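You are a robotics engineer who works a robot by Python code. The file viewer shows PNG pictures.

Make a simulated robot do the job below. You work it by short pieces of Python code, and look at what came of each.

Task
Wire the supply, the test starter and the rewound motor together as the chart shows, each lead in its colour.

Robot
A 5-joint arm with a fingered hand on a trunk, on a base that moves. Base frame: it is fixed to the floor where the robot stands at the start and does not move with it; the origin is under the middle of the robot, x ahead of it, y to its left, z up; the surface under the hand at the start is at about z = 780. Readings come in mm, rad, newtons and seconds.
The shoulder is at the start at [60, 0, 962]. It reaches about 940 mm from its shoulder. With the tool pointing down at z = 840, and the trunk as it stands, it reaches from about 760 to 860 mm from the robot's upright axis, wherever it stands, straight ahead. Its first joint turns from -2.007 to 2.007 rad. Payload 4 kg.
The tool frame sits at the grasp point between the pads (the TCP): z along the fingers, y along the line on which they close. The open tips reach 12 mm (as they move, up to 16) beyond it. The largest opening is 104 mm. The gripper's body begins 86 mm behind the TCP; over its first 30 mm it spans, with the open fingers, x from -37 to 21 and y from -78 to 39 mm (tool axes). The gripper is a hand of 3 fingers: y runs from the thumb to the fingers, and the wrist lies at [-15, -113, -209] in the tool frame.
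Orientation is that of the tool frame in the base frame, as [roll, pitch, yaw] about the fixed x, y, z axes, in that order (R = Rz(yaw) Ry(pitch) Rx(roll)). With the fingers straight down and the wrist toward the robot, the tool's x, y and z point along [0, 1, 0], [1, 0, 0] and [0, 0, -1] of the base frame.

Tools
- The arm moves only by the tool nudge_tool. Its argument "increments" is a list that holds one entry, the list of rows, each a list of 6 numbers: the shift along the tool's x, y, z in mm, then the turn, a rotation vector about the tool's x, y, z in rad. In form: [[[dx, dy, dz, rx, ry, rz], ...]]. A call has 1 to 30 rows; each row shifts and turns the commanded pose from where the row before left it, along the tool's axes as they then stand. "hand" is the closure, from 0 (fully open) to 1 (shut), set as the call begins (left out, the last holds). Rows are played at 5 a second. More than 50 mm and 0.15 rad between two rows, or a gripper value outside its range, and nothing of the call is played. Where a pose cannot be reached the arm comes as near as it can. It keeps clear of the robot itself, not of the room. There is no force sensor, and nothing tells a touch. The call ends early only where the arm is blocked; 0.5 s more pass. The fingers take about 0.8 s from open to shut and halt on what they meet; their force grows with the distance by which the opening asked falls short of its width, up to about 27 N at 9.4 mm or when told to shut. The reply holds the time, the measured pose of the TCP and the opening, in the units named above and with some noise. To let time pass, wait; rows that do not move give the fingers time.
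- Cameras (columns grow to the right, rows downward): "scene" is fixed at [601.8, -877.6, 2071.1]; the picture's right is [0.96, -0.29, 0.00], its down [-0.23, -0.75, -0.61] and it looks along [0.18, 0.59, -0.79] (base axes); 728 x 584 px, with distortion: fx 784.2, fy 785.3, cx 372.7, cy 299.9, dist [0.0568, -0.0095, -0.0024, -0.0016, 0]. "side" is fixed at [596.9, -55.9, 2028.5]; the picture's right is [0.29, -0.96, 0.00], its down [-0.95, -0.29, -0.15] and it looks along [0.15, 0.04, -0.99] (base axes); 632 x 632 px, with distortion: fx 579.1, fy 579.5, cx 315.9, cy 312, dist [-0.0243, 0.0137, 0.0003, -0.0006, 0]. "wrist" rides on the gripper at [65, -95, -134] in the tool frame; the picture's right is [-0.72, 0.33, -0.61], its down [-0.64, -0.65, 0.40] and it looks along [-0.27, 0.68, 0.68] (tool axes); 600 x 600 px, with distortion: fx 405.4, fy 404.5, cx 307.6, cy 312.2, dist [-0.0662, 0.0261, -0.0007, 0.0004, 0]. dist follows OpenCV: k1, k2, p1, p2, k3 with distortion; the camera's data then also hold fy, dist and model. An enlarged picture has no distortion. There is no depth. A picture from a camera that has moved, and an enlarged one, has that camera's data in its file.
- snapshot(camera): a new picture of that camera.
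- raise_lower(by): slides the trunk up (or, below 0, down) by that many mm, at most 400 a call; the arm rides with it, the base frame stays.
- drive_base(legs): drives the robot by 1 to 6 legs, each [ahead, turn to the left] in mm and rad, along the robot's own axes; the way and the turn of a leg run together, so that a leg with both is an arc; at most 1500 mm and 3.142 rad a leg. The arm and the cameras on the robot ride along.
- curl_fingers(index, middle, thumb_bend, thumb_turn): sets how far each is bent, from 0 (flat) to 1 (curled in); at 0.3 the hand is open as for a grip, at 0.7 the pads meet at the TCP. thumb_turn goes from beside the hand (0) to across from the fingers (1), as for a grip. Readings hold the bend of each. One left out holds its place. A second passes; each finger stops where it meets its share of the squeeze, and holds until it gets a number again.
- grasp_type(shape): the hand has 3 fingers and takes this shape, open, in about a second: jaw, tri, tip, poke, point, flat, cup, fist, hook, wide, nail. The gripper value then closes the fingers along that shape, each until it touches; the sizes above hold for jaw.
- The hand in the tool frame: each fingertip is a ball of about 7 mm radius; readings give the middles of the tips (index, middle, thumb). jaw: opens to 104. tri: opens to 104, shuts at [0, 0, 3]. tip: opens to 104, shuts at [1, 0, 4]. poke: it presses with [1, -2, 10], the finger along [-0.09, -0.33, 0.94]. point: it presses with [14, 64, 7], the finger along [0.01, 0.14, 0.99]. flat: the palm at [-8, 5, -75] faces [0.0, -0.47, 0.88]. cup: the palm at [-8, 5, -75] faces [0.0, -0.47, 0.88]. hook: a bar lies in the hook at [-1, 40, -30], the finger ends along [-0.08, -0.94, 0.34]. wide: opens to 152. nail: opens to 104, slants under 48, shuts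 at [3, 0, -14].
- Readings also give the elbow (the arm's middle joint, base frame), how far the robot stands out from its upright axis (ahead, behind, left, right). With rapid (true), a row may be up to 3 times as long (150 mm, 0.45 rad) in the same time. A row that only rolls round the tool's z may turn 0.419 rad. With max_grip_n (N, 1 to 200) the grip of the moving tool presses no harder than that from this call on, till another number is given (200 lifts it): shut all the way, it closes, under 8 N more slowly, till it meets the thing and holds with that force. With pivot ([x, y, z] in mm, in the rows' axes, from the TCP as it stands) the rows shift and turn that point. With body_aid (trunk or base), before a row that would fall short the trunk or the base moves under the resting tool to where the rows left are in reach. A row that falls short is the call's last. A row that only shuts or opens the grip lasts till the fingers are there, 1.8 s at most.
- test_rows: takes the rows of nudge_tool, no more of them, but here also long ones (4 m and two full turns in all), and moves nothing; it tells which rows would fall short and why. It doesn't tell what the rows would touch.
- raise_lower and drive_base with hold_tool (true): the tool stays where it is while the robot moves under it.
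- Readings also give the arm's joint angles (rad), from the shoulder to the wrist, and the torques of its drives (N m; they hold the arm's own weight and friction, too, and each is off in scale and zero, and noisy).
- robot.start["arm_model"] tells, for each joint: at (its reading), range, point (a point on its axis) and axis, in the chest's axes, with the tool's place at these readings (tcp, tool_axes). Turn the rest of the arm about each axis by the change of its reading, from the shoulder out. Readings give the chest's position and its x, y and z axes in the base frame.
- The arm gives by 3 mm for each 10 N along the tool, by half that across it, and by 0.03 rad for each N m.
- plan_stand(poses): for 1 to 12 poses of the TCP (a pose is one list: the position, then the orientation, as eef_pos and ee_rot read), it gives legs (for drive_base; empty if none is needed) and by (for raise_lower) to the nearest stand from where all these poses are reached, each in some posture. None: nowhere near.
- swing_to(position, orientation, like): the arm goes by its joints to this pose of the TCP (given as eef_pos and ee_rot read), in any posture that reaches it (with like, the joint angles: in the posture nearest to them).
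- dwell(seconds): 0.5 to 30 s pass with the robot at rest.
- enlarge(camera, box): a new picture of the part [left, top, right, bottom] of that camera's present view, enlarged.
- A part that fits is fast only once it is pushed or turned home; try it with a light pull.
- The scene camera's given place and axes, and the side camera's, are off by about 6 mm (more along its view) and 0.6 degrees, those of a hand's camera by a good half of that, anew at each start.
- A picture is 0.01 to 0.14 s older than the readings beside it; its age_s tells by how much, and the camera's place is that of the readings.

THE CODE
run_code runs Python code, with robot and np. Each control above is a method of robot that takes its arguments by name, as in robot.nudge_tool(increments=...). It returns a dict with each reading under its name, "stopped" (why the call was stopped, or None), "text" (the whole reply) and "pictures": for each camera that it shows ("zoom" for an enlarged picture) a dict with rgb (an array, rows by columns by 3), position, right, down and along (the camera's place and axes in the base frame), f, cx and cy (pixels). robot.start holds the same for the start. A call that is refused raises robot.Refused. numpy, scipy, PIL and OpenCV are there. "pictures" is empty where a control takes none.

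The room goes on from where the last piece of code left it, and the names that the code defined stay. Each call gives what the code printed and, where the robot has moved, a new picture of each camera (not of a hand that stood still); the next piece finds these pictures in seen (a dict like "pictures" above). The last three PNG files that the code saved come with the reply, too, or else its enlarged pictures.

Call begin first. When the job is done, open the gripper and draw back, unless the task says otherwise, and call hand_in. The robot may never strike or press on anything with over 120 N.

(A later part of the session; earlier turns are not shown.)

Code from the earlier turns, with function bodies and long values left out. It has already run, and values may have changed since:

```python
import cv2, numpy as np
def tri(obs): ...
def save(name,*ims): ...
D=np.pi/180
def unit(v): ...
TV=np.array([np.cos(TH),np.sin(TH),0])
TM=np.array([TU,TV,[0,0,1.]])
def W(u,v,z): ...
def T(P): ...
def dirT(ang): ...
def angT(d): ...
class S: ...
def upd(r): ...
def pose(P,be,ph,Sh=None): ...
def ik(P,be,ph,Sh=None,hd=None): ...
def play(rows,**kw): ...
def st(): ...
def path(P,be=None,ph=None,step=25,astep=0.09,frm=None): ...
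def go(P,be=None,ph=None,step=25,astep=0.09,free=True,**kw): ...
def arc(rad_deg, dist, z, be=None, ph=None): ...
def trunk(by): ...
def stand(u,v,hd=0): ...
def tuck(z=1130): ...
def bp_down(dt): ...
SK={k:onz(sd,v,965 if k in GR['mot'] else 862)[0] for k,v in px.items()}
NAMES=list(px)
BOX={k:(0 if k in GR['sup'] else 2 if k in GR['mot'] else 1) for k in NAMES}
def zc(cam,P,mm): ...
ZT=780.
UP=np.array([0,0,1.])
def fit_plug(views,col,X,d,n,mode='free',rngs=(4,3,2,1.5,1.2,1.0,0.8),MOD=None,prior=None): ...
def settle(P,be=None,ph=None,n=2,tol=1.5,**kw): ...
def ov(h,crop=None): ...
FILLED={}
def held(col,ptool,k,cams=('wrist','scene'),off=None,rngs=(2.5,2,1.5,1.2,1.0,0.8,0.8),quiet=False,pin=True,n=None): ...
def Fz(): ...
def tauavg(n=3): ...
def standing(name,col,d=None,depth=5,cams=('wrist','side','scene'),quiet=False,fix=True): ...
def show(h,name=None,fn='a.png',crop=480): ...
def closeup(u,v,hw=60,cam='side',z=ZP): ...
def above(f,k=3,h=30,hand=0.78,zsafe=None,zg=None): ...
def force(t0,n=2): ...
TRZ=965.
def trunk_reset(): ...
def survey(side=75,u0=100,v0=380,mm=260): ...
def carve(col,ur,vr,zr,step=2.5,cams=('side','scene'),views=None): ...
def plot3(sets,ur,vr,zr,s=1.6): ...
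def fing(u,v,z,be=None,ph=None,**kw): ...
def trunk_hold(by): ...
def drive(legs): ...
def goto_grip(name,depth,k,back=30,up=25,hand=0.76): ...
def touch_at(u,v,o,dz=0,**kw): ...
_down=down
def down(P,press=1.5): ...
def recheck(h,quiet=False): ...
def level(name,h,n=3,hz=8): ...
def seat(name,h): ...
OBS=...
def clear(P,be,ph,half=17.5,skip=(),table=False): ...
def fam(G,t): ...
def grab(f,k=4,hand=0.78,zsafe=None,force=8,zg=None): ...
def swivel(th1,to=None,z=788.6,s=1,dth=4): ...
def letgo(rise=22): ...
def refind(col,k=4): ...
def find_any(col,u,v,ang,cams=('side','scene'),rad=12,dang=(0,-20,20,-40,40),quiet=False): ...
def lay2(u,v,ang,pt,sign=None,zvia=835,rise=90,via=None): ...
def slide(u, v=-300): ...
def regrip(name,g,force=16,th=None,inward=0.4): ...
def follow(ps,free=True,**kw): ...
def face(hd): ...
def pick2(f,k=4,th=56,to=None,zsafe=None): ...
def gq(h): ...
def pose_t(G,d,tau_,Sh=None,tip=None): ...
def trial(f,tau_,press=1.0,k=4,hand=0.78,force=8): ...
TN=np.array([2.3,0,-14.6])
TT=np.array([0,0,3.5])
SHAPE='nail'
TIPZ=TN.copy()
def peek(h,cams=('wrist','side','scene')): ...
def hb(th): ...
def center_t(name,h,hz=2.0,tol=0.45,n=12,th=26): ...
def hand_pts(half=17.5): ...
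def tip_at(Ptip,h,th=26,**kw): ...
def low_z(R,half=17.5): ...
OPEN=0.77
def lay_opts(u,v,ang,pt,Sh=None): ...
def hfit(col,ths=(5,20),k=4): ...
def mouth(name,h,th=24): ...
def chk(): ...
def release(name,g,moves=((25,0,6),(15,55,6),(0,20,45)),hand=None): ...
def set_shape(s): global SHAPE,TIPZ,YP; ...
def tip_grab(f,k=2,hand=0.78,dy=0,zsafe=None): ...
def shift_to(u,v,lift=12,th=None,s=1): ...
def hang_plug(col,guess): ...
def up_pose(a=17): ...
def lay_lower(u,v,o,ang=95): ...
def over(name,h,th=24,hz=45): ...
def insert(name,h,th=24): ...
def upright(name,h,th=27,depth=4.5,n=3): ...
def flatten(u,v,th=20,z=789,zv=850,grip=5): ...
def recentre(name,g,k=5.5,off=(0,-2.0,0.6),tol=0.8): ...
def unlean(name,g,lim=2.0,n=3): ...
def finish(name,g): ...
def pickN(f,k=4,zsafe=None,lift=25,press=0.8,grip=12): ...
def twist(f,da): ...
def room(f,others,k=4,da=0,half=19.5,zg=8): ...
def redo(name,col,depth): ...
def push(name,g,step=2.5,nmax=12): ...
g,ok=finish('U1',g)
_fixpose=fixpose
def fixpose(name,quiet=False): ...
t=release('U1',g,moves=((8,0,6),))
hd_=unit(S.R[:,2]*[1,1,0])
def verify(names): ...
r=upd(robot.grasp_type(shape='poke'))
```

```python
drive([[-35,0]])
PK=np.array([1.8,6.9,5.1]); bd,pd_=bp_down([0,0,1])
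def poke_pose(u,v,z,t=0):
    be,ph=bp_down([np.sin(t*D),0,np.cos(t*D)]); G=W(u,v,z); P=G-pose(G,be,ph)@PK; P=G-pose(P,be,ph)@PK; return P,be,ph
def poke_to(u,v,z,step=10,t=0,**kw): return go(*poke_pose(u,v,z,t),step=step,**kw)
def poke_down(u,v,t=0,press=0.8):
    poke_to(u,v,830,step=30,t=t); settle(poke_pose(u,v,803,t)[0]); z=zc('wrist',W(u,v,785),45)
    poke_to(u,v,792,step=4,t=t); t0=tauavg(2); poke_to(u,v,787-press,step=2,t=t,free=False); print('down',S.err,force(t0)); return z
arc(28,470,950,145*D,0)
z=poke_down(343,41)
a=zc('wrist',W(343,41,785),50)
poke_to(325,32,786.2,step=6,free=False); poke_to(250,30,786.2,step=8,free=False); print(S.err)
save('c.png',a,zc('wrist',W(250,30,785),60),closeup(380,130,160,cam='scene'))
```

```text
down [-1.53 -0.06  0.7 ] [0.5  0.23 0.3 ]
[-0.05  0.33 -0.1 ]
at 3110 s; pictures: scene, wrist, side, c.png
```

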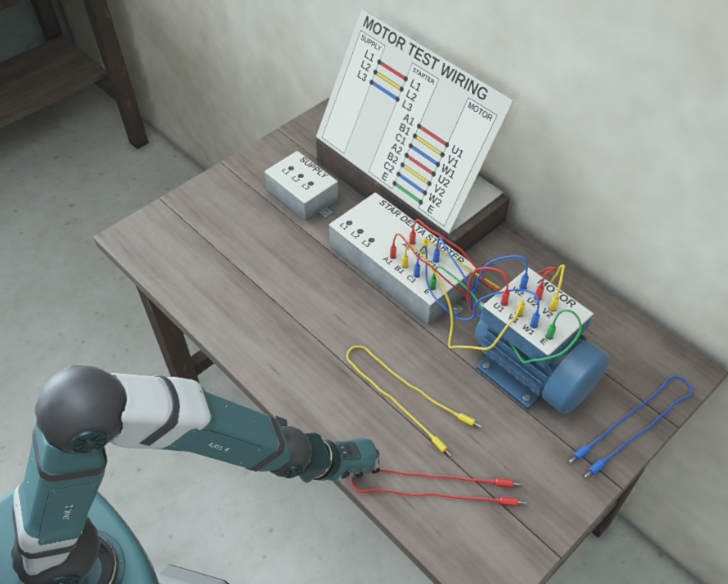

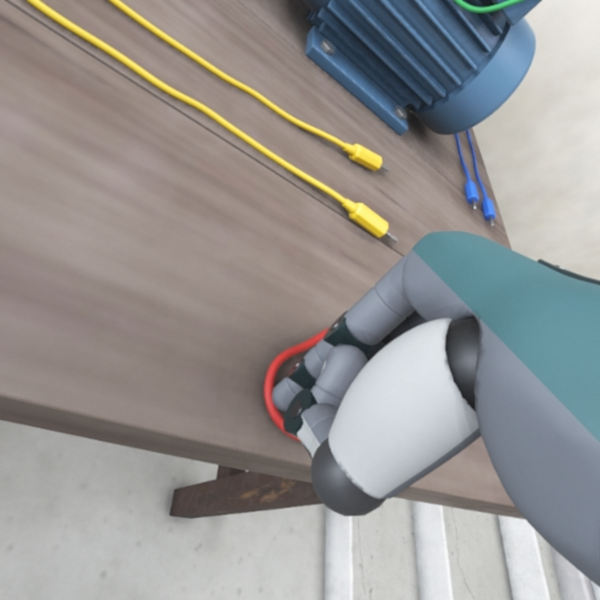

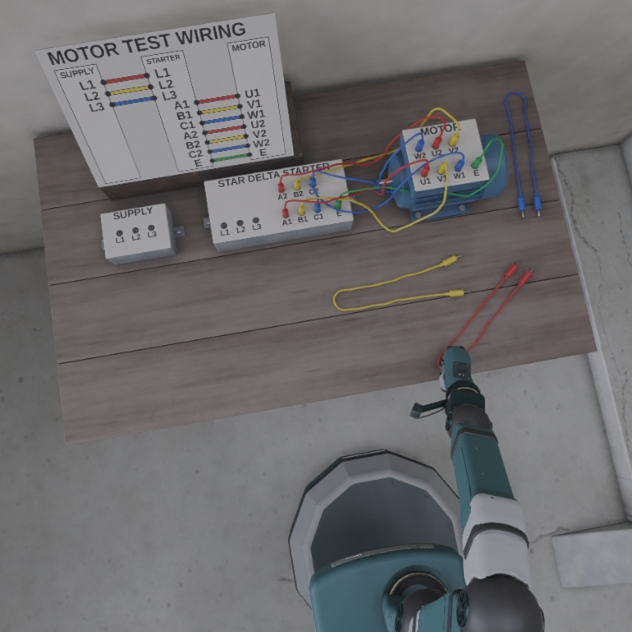

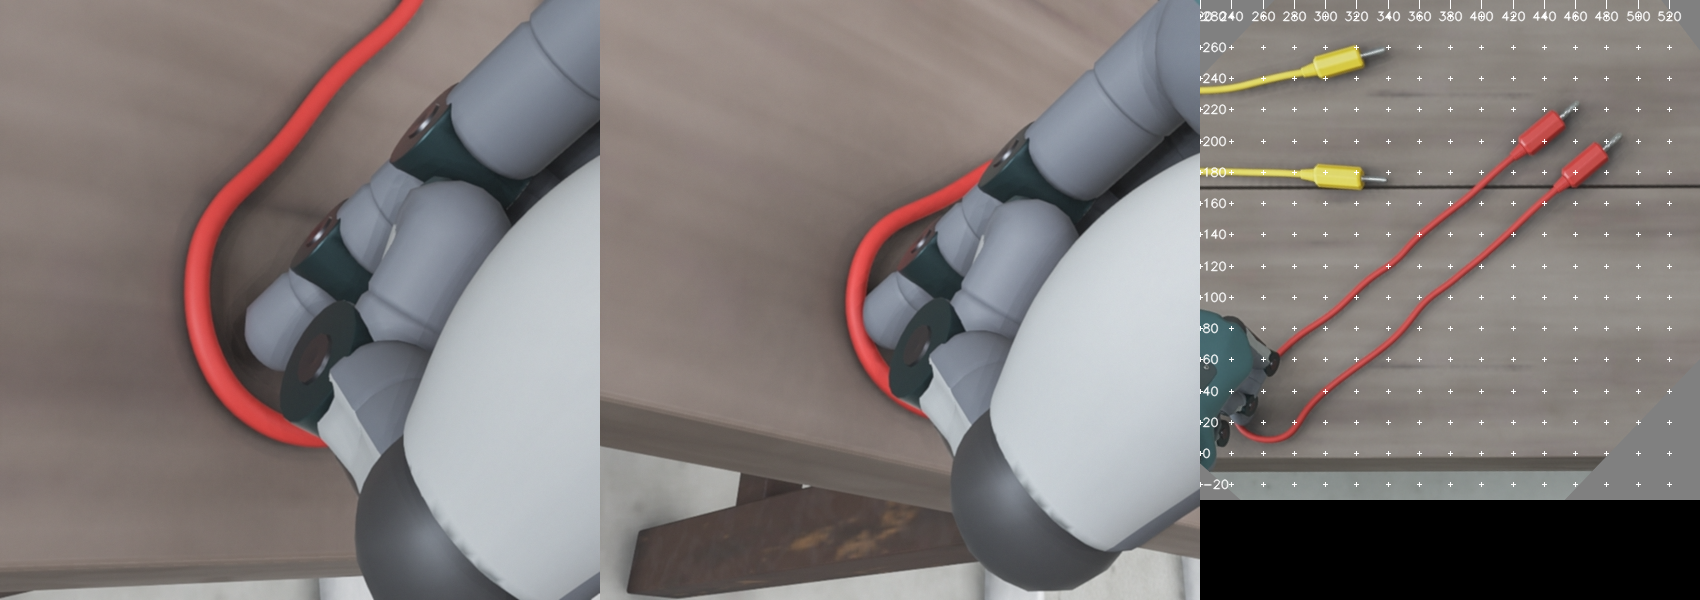

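```python
poke_to(130,30,786.2,step=8,free=False); a=closeup(250,130,180,cam='scene')
poke_to(30,34,786.2,step=8,free=False); b=closeup(200,130,200,cam='scene'); print(S.err)
save('b.png',a,b)
```

```text
[-0.13 -0.08 -0.5 ]
at 3118 s; pictures: scene, wrist, side, b.png
```

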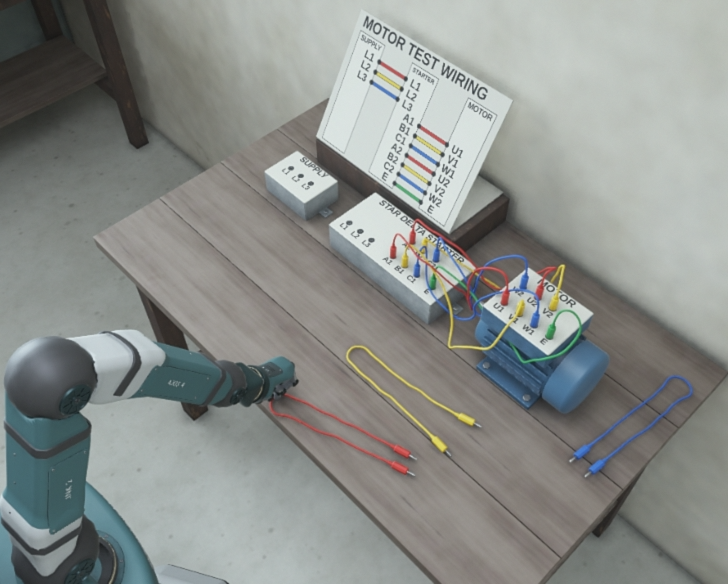

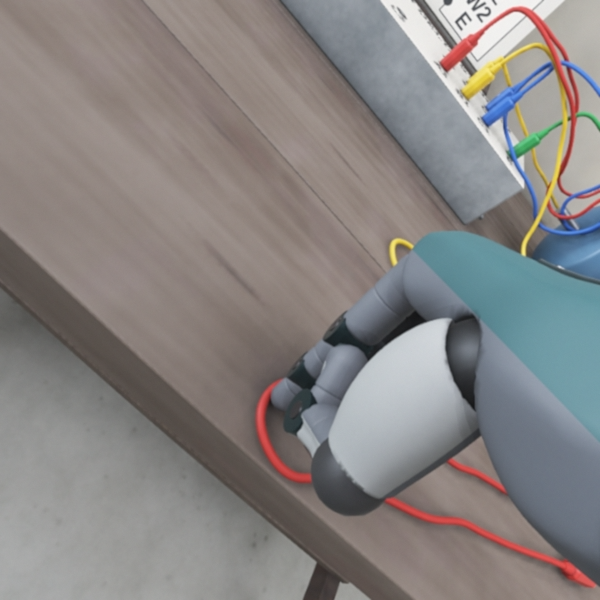

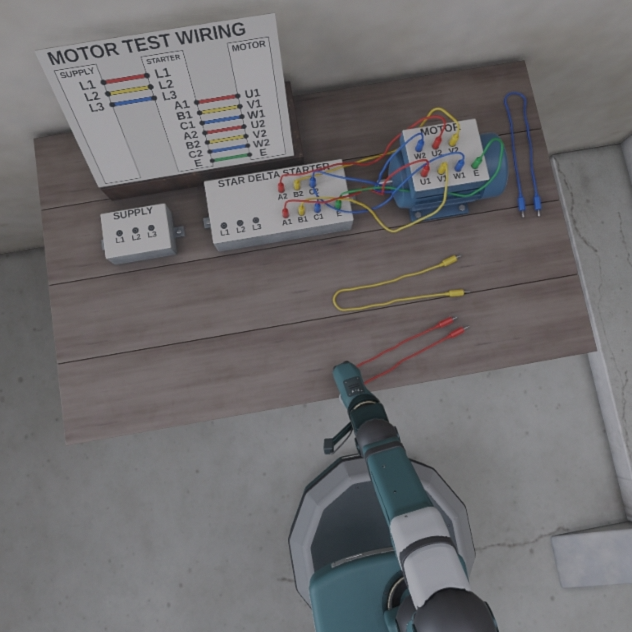

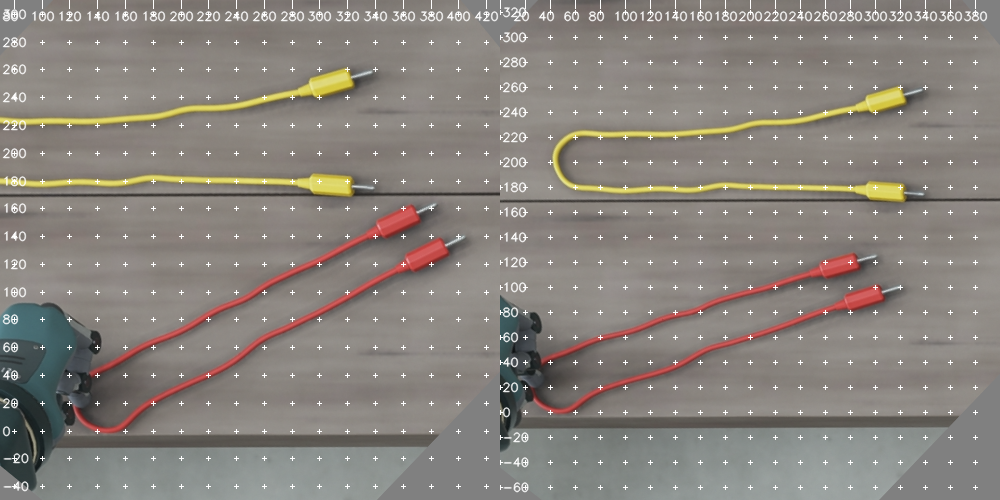

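```python
poke_to(-30,64,786.2,step=8,free=False); poke_to(-24,62,788,step=8,free=False); poke_to(-24,62,830,step=12); go(S.Pc+[0,0,120],step=30)
tuck(); stand(-30,-285,35)
fb1=find_any('b',496,351,-174); fb2=find_any('b',532,348,-173)
_s=SHAPE
for da in (0,-10,-15,-20):
    try: print(da,room(fb2,[fb1],da=da))
    except Exception as e: print(da,e)
print(ik(*poke_pose(514,345,787)), ik(*poke_pose(450,340,787)), clear(*poke_pose(455,335,787)))
save('c.png',closeup(470,400,130))
```

```text
TCP(uvz) [ 286.24  178.52 1133.8 ] radial 36.2 be 135.1 ph -0.0 w 0.0 q [ 0.03 -0.1   1.71  0.74  0.  ] base [ -31.13 -284.67  962.9 ] hd 34.5 t 3133.8
b C [496.37 351.5  786.5 ] ang -173.7 [78, 73] 149 med 0.11
b C [532.1  347.65 786.5 ] ang -173.7 [78, 74] 146 med 0.15
0 f(a) and f(b) must have different signs
-10 ('theta -42 s -1', [(np.float64(-10.1), 3)], 'table 0.3', True)
-15 ('theta -34 s -1', [(np.float64(-10.5), 3)], 'table 0.7', True)
-20 ('theta -28 s -1', [(np.float64(-11.0), 3)], 'table 0.9', True)
[ 0.14  1.03  0.    0.93  0.    0.53 -0.  ] [ 0.08  0.87  0.    1.23  0.    0.39 -0.  ] [('motor', 4.6, 9), ('tbox', 37.0, 12), ('mE', 63.9, 12)]
at 3134 s; pictures: scene, wrist, side, c.png
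```

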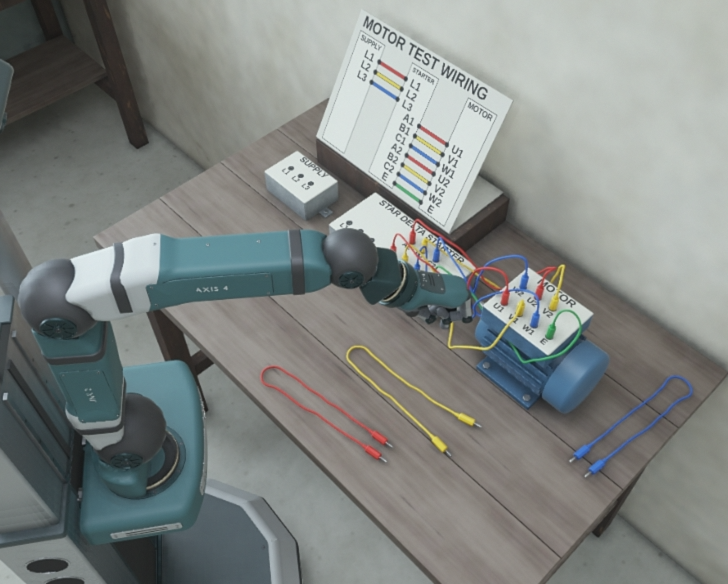

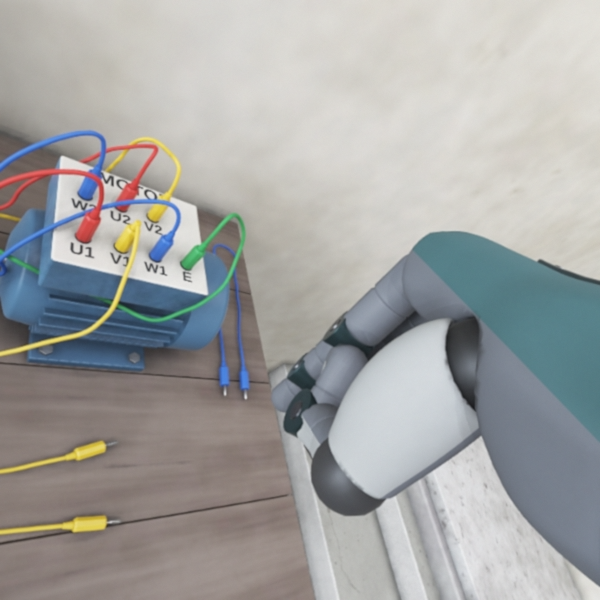

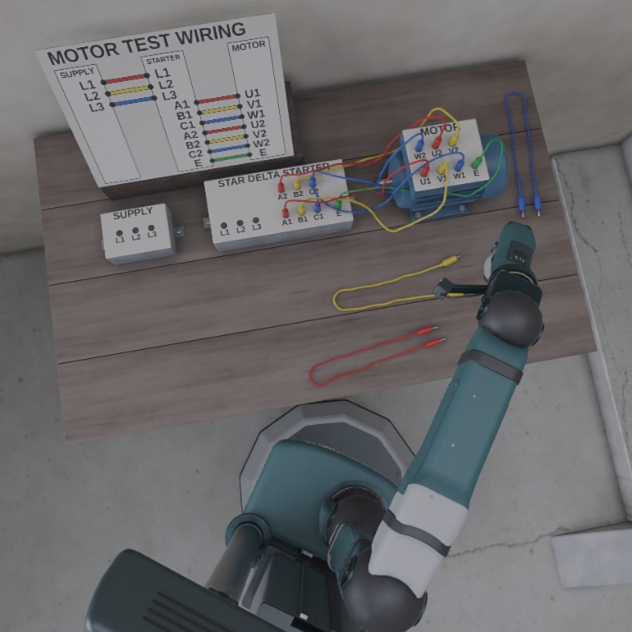

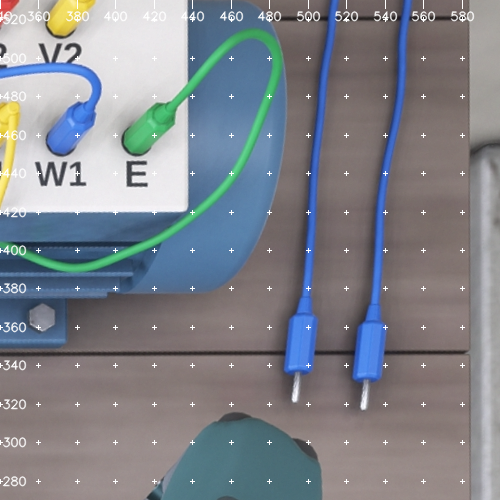

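```python
for uv in ((514,347),(462,343)): print(clear(*poke_pose(*uv,787,t=-22)),ik(*poke_pose(*uv,787,t=-22)))
poke_to(500,290,980,step=30,t=-22)
z=poke_down(514,347,t=-22,press=-0.5)
a=zc('wrist',W(514,347,785),55)
poke_to(462,343,787.5,step=5,t=-22,free=False); b=zc('wrist',W(470,343,785),70)
poke_to(476,343,788,step=5,t=-22,free=False); poke_to(485,335,840,step=12,t=-22); poke_to(430,150,980,step=30,t=-22)
save('b.png',z,a,b,closeup(470,400,130))
```

```text
[('tbox', 31.8, 12), ('motor', 40.2, 3), ('mE', 66.8, 12)] [0.16 0.95 0.   1.15 0.   0.31 0.59]
[('tbox', 24.2, 12), ('motor', 30.7, 1), ('foot', 50.4, 3)] [0.11 0.84 0.   1.36 0.   0.2  0.59]
down [ 0.2  -0.19 -0.05] [ 0.17  0.31 -0.36]
at 3151 s; pictures: scene, wrist, side
```

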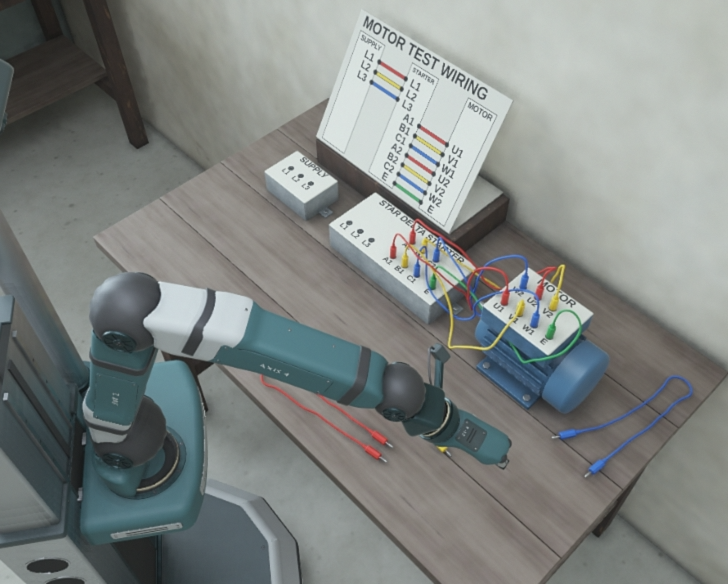

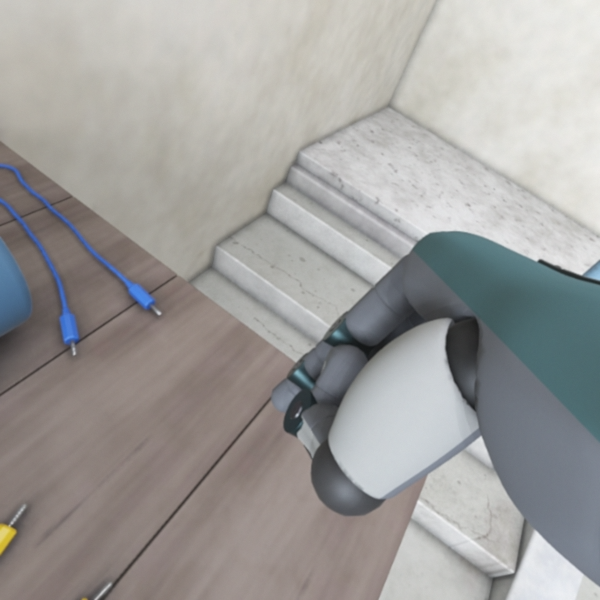

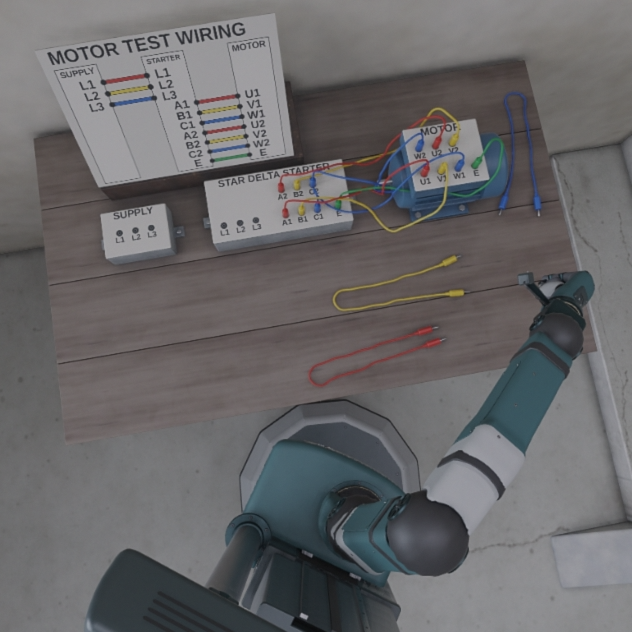

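```python
set_shape('nail')
fb1=find_any('b',455,362,-152,rad=20); fb2=find_any('b',532,348,-173)
print(room(fb2,[fb1],da=-18))
def pickM(f,da,k=4,lift=25,press=0.8,grip=12,zsafe=None):
    # nail pick with the pinch turned by da against the plug
    G=f['C']-k*f['d']; fk=dict(f,C=G,d=dirT(f['ang']+da))
    P,be,ph,pt=above(fk,0,20,OPEN,zsafe,zg=ZT+8); c=clear(P,be,ph); print(c)
    if c[0][1]<5: raise Exception('pick too close %s'%c)
    z=zc('wrist',f['C'],40); g=fit_plug([z],f['col'],f['X'],f['d'],UP,'table',rngs=(3,2,1.5,1,0.8))
    if g is None or g['inl']<25: raise Exception('wrist check failed')
    dy=(g['C']-f['C'])@S.R[:,1]-(S.P-S.Pc)@S.R[:,1]; print('wrist check',(g['C']-f['C'])@TM.T,g['n'],'dy %.1f'%dy)
    if abs(dy)>4: raise Exception('plug moved')
    P=P+S.R[:,1]*dy*0.6
    _down(P,press); a=zc('wrist',S.P+S.R@TIPZ,35)
    if S.P[2]-P[2]>4: go(P+[0,0,30],step=10); raise Exception('fingers stand on something')
    play([[0]*6]*5,hand=1.0,max_grip_n=6); play([[0]*6],hand=1.0,max_grip_n=9)
    go(P+[0,0,8],step=4); go(P+[0,0,lift],step=8); play([[0]*6]*2,hand=1.0,max_grip_n=grip)
    print('w',S.w,S.r['fingertips'][0],S.r['fingertips'][2]); chk()
    h=held(f['col'],unit(pt+S.R.T@f['d']),k,cams=('wrist',),pin=False,off=np.array([0,-1.5,2.]),rngs=(4,3,2,1.5,1.2,1.0,0.8,0.8)); h['pre']=a; return h
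h=pickM(fb2,-18,k=2,lift=20)
save('c.png',h['pre'],*ov(h))
```

```text
b C [456.8  361.76 786.5 ] ang -149.8 [77, 77] 153 med 0.06
b C [532.1  347.65 786.5 ] ang -173.8 [78, 74] 144 med 0.17
('theta -30 s -1', [(np.float64(25.4), 3)], 'table 0.8', True)
pick theta -29.9 s -1.0 be 133.8 ph 43.7 q [0.17 1.03 0.   1.09 0.   0.21 0.76]
[('motor', 26.8, 12), ('tbox', 47.9, 12), ('mE', 80.8, 12)]
wrist check [-0.29  0.56  0.  ] [60] dy 0.5
down err [-1.14 -0.12  0.1 ] Fz 1.7
w 8.1 [2.6, 10.2, -13.0] [3.1, -13.2, -15.0]
held: theta -18.5 pt [-0.95  0.   -0.32] k 1.5 off [-0.61 -1.86  1.81] tt [-29.08  -1.84 -23.1 ] [61] 55 dil [-0.13]
at 3166 s; pictures: scene, wrist, side, c.png
```

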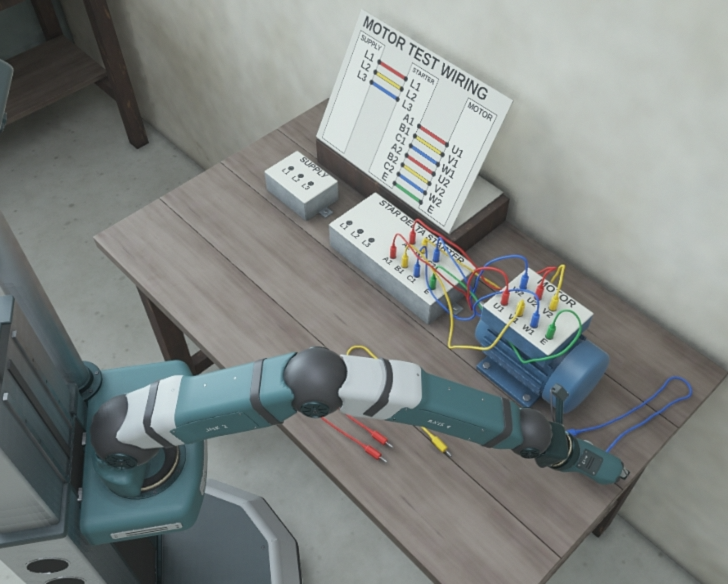

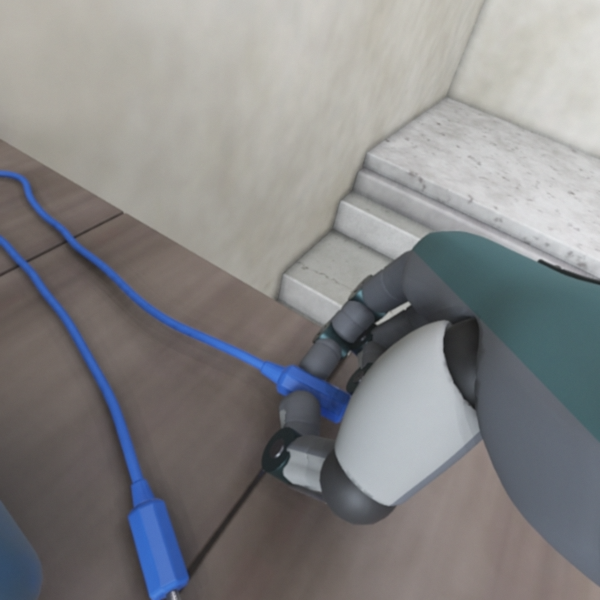

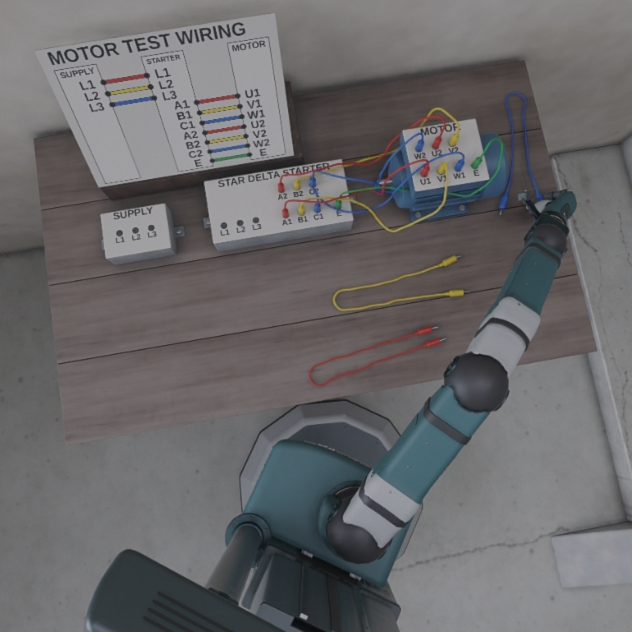

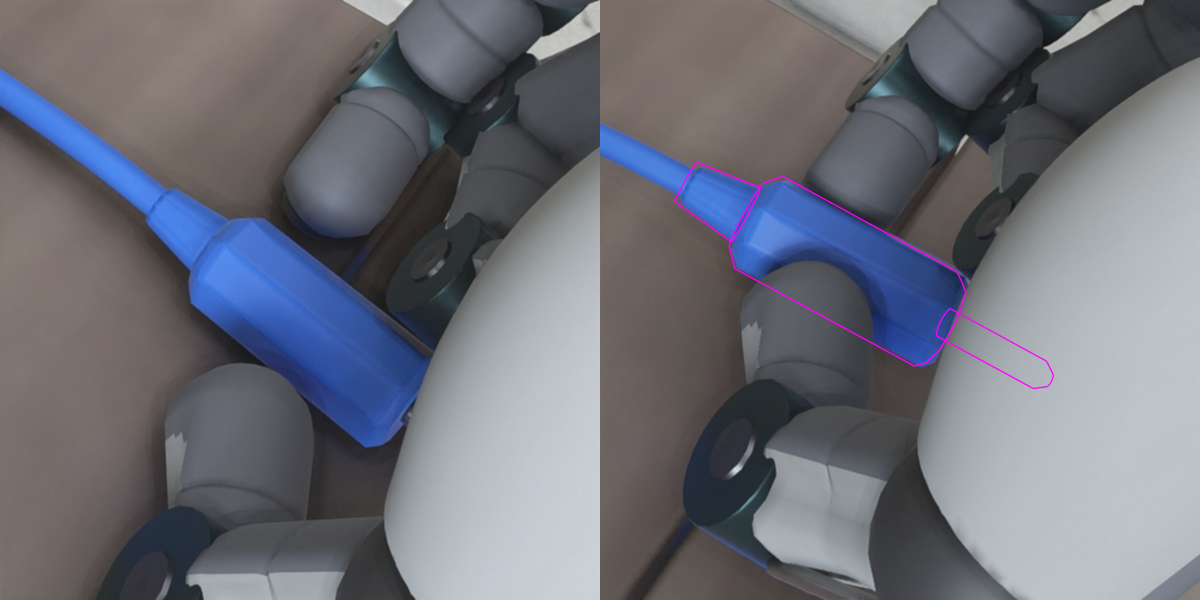

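```python
go(W(535,330,900),step=12); chk(); go(W(535,335,1010),140*D,15*D,step=14); chk()
be,ph=hb(18)
for p in path(W(525,360,1130),be,ph,20)[::4]: print(clear(*p)[0],end=' ')
go(W(525,360,1130),be,ph,step=14,astep=0.1); chk()
a=robot.snapshot(camera='scene')['pictures']['scene']
go(W(510,400,1210),step=12); chk(); st()
save('d.png',a)
```

```text
('motor', 145.9, 3) ('tbox', 158.1, 3) ('mE', 159.9, 12) ('mE', 162.3, 12) ('mE', 167.2, 12) ('mE', 169.5, 10) TCP(uvz) [ 509.56  399.33 1209.9 ] radial 36.4 be 104.0 ph -78.6 w 7.9 q [ 0.03  0.67  0.77  0.38 -1.37] base [ -31.08 -284.58  962.9 ] hd 34.5 t 3177.5
at 3178 s; pictures: scene, wrist, side, d.png
```

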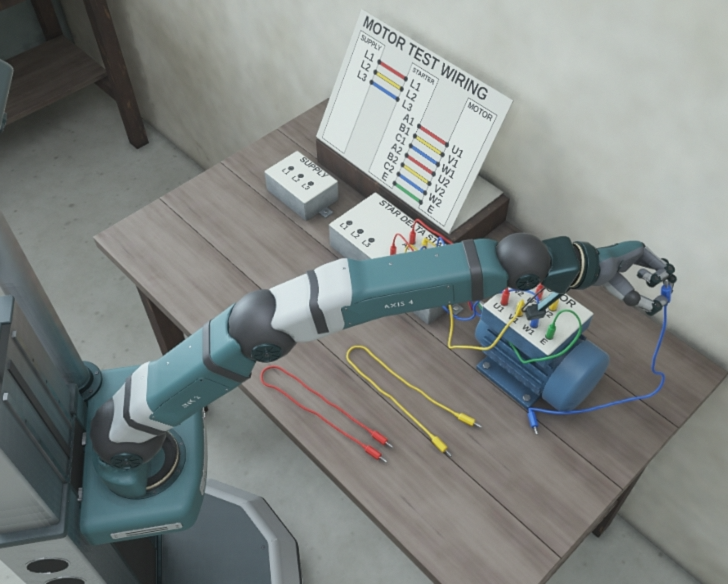

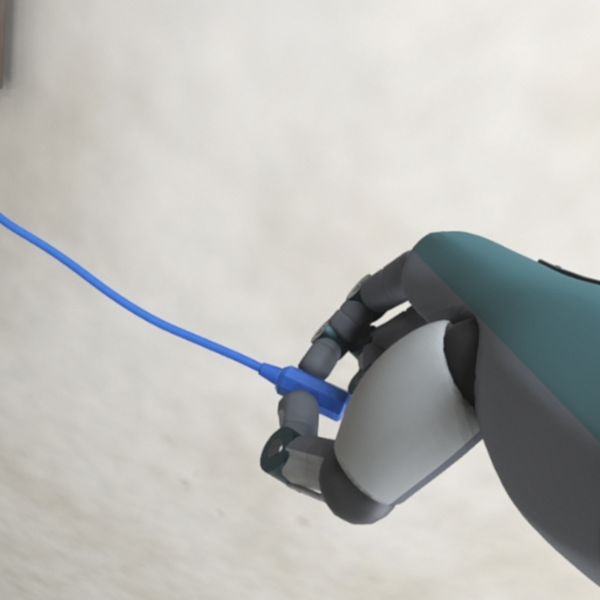

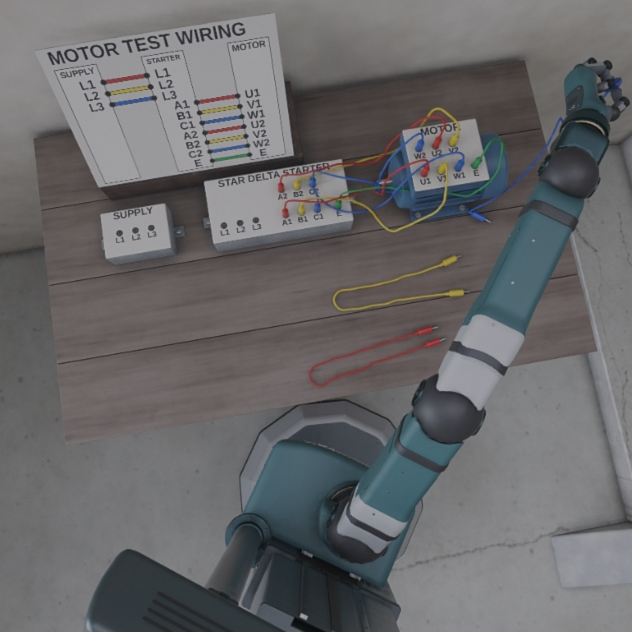

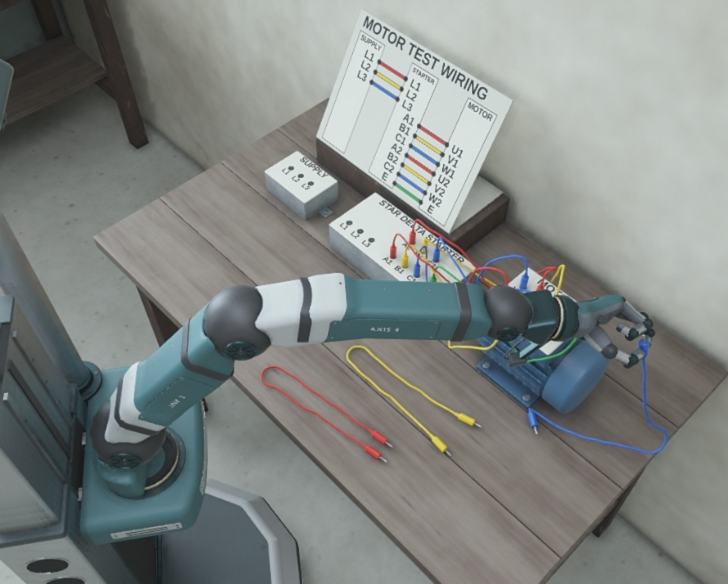

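```python
go(W(490,270,1215),step=12); chk()
for i in range(4): trunk(50)
chk(); upd(robot.dwell(seconds=2)); st()
c=W(490,260,870); a=zc('scene',c,110); b=zc('side',c,110); save('c.png',a,b)
```

```text
TCP(uvz) [ 488.99  269.64 1416.  ] radial 41.3 be 104.3 ph -78.9 w 7.6 q [ 0.12  0.25  1.39  0.18 -1.38] base [ -30.5  -283.64 1160.3 ] hd 34.5 t 3187.8
at 3188 s; pictures: scene, wrist, side, c.png
```

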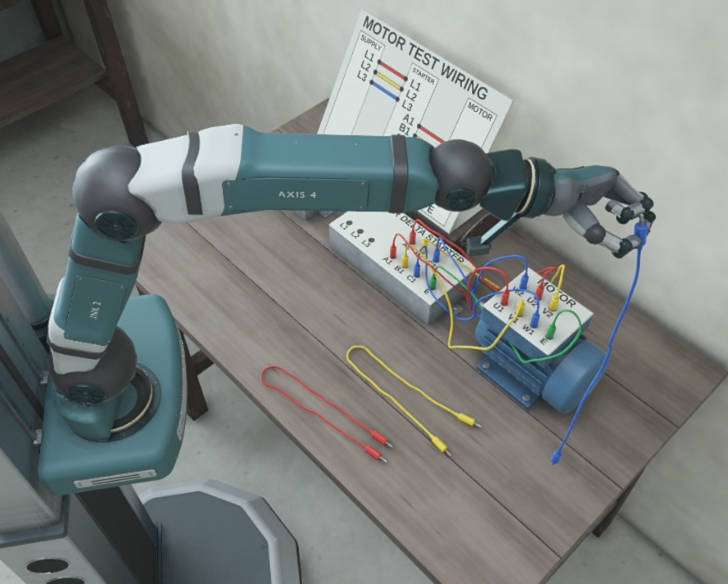

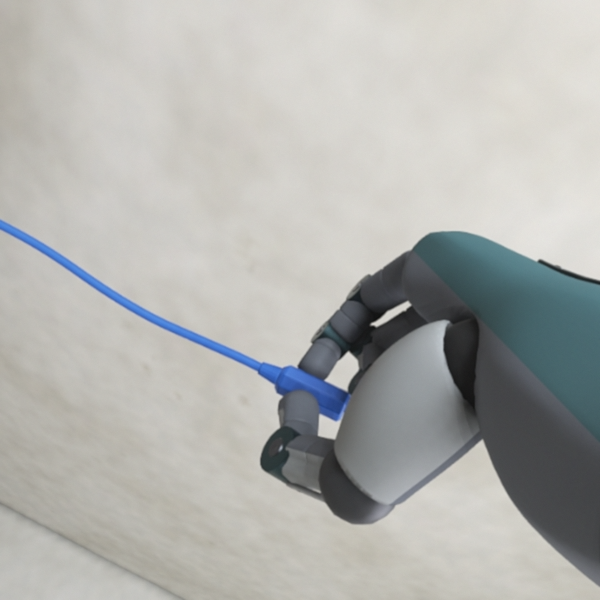

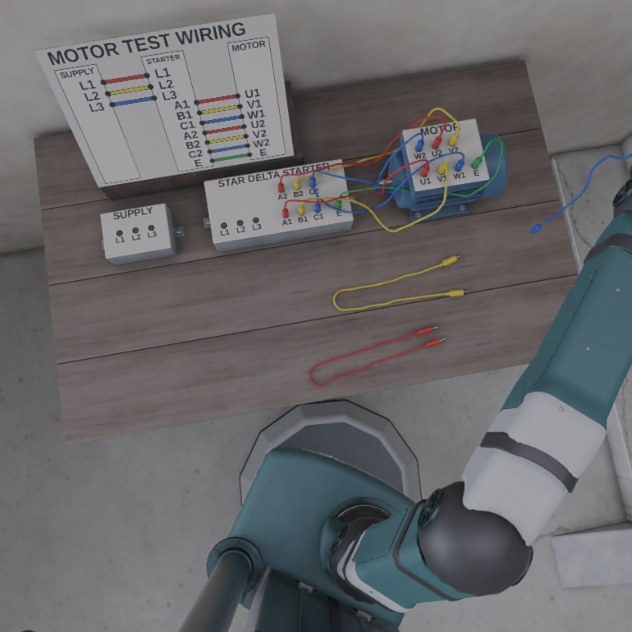

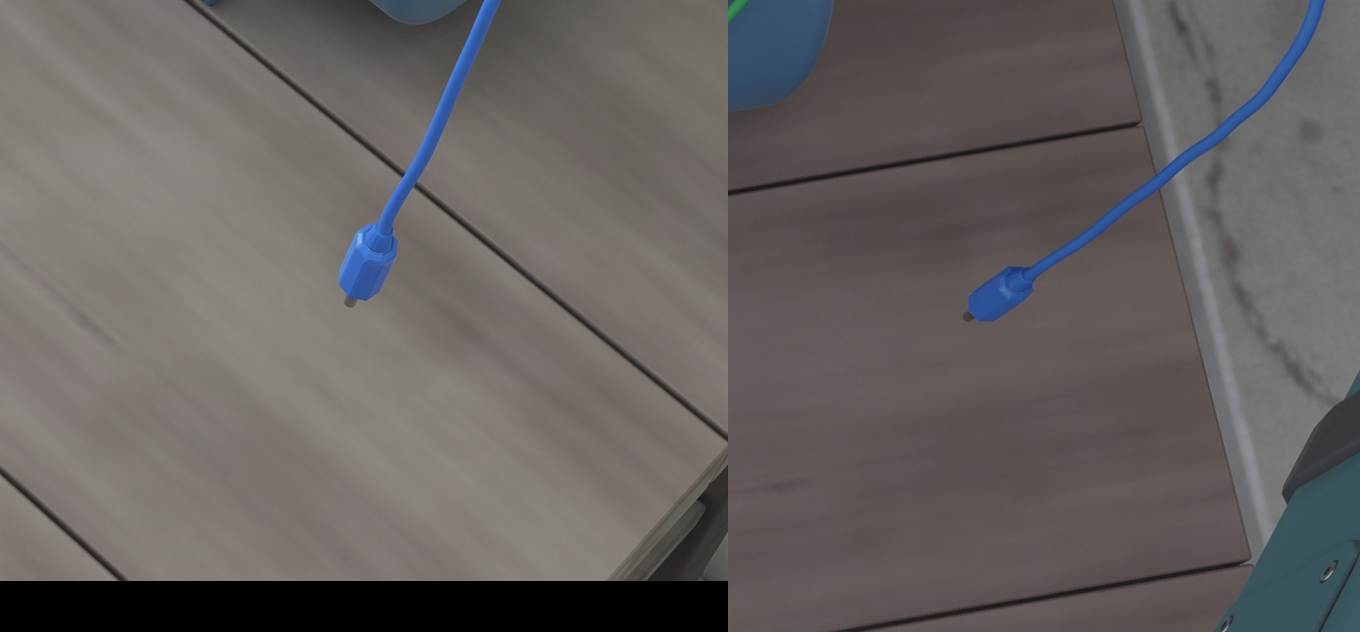

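```python
Pl,err=tri([(a,(367,264)),(b,(270,296))]); o=T(S.Pc)-T(Pl); print(T(Pl),err,o)
go(W(430,230,1410),step=12)
drive([[-70,0]]); drive([[-70,0]]); chk(); st()
rad0=angT(S.Pc-S.S)
for rad in np.arange(rad0-6,-30,-6): arc(rad,575 if rad>-10 else 575+(-10-rad)*4,1400)
go(W(-435,222,1400),step=12)
chk(); upd(robot.dwell(seconds=2.5)); st()
c=S.Pc-(o@TM); a=zc('scene',c,90); b=zc('side',c,90); save('b.png',a,b)
```

```text
[482.59 273.09 857.11] [0.2347796655112479, 0.23477966551082677] [  7.13  -3.48 558.49]
TCP(uvz) [ 351.65  114.28 1413.5 ] radial 39.8 be 104.0 ph -78.9 w 7.6 q [ 0.09  0.04  1.66  0.12 -1.38] base [-108.85 -398.03 1161.3 ] hd 34.6 t 3193.3
TCP(uvz) [-434.97  223.92 1400.  ] radial -34.8 be 104.1 ph -78.8 w 7.4 q [-1.22  0.17  1.54  0.11 -1.37] base [-109.25 -397.5  1161.3 ] hd 34.6 t 3210.9
at 3211 s; pictures: scene, wrist, side, b.png
```

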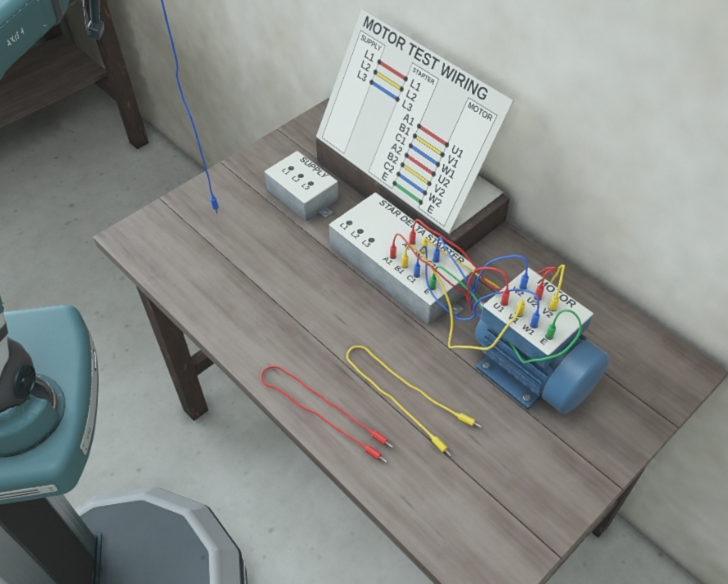

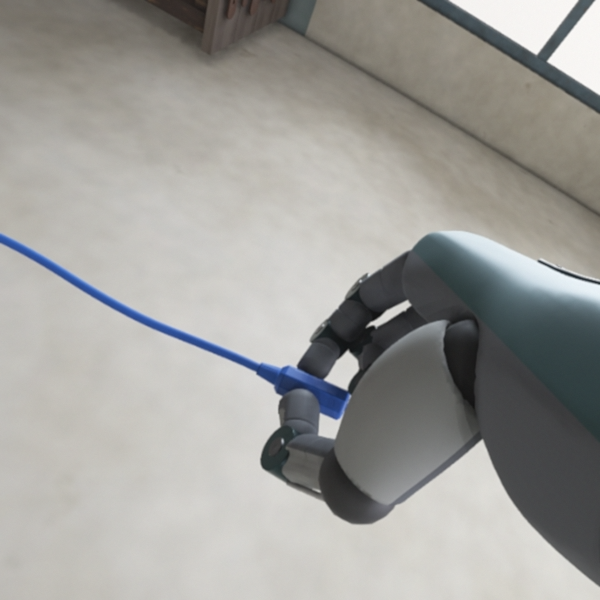

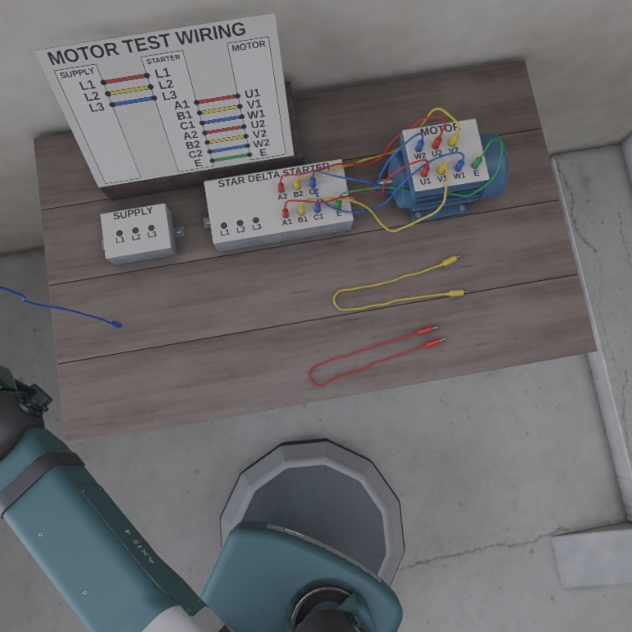

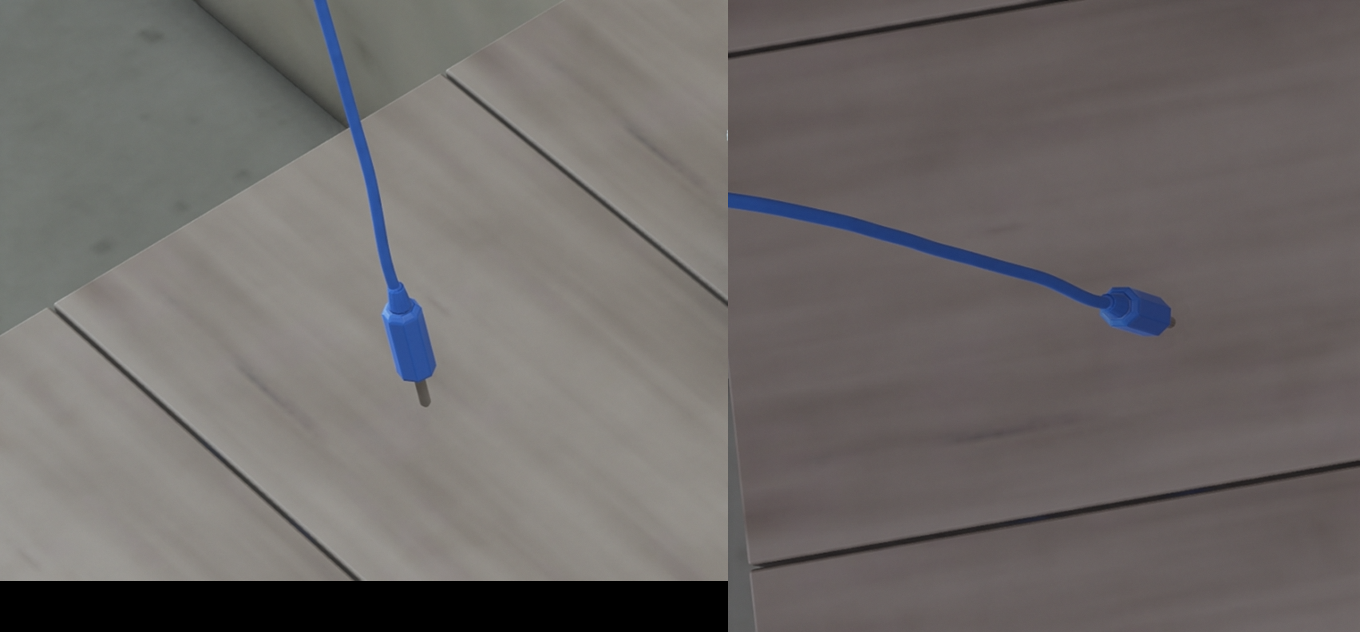

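```python
Pl,err=tri([(a,(409,344)),(b,(408,311))]); o=T(S.Pc)-T(Pl); print(T(Pl),err,o)
lay_lower(-445,205,o,ang=90); chk()
go(W(-230,205,1190),step=14); trunk(-65); go(W(-170,215,1120),step=14); trunk(-65); go(W(-120,225,1050),step=14); trunk(TRZ-S.C[2])
a=closeup(-300,200,220,cam='scene')
def putdown(u,v,t,zv=860,rise=60):
    P,be,ph=fam(W(u,v,789.5),t*D); c=min((clear(p,b,f_,19)[0] for p,b,f_ in path(P+[0,0,zv-789],be,ph,12)+[(P,be,ph)]),key=lambda x:x[1]); print('putdown',c)
    if c[1]<8: raise Exception('too close')
    go(P+[0,0,zv-789],be,ph,step=14,astep=0.1); chk(); go(P+[0,0,10],step=12); go(P,step=4,free=False)
    play([[0]*6]*3,hand=OPEN); go(P+[0,0,22],step=8); go(P+[0,0,rise])
putdown(-10,255,-8)
arc(25,500,1050,140*D,0); st()
save('c.png',a,closeup(-230,200,300))
```

```text
[-414.31  224.05  836.75] [0.23332952454002648, 0.23332952454017852] [-20.59  -1.42 563.28]
putdown ('starter', 40.8, 4)
TCP(uvz) [ 137.27  104.68 1052.4 ] radial 26.7 be 140.1 ph -0.0 w 24.3 q [-0.14 -0.04  1.86  0.63 -0.  ] base [-108.09 -398.53  964.8 ] hd 34.6 t 3246.7
at 3247 s; pictures: scene, wrist, side, c.png
```

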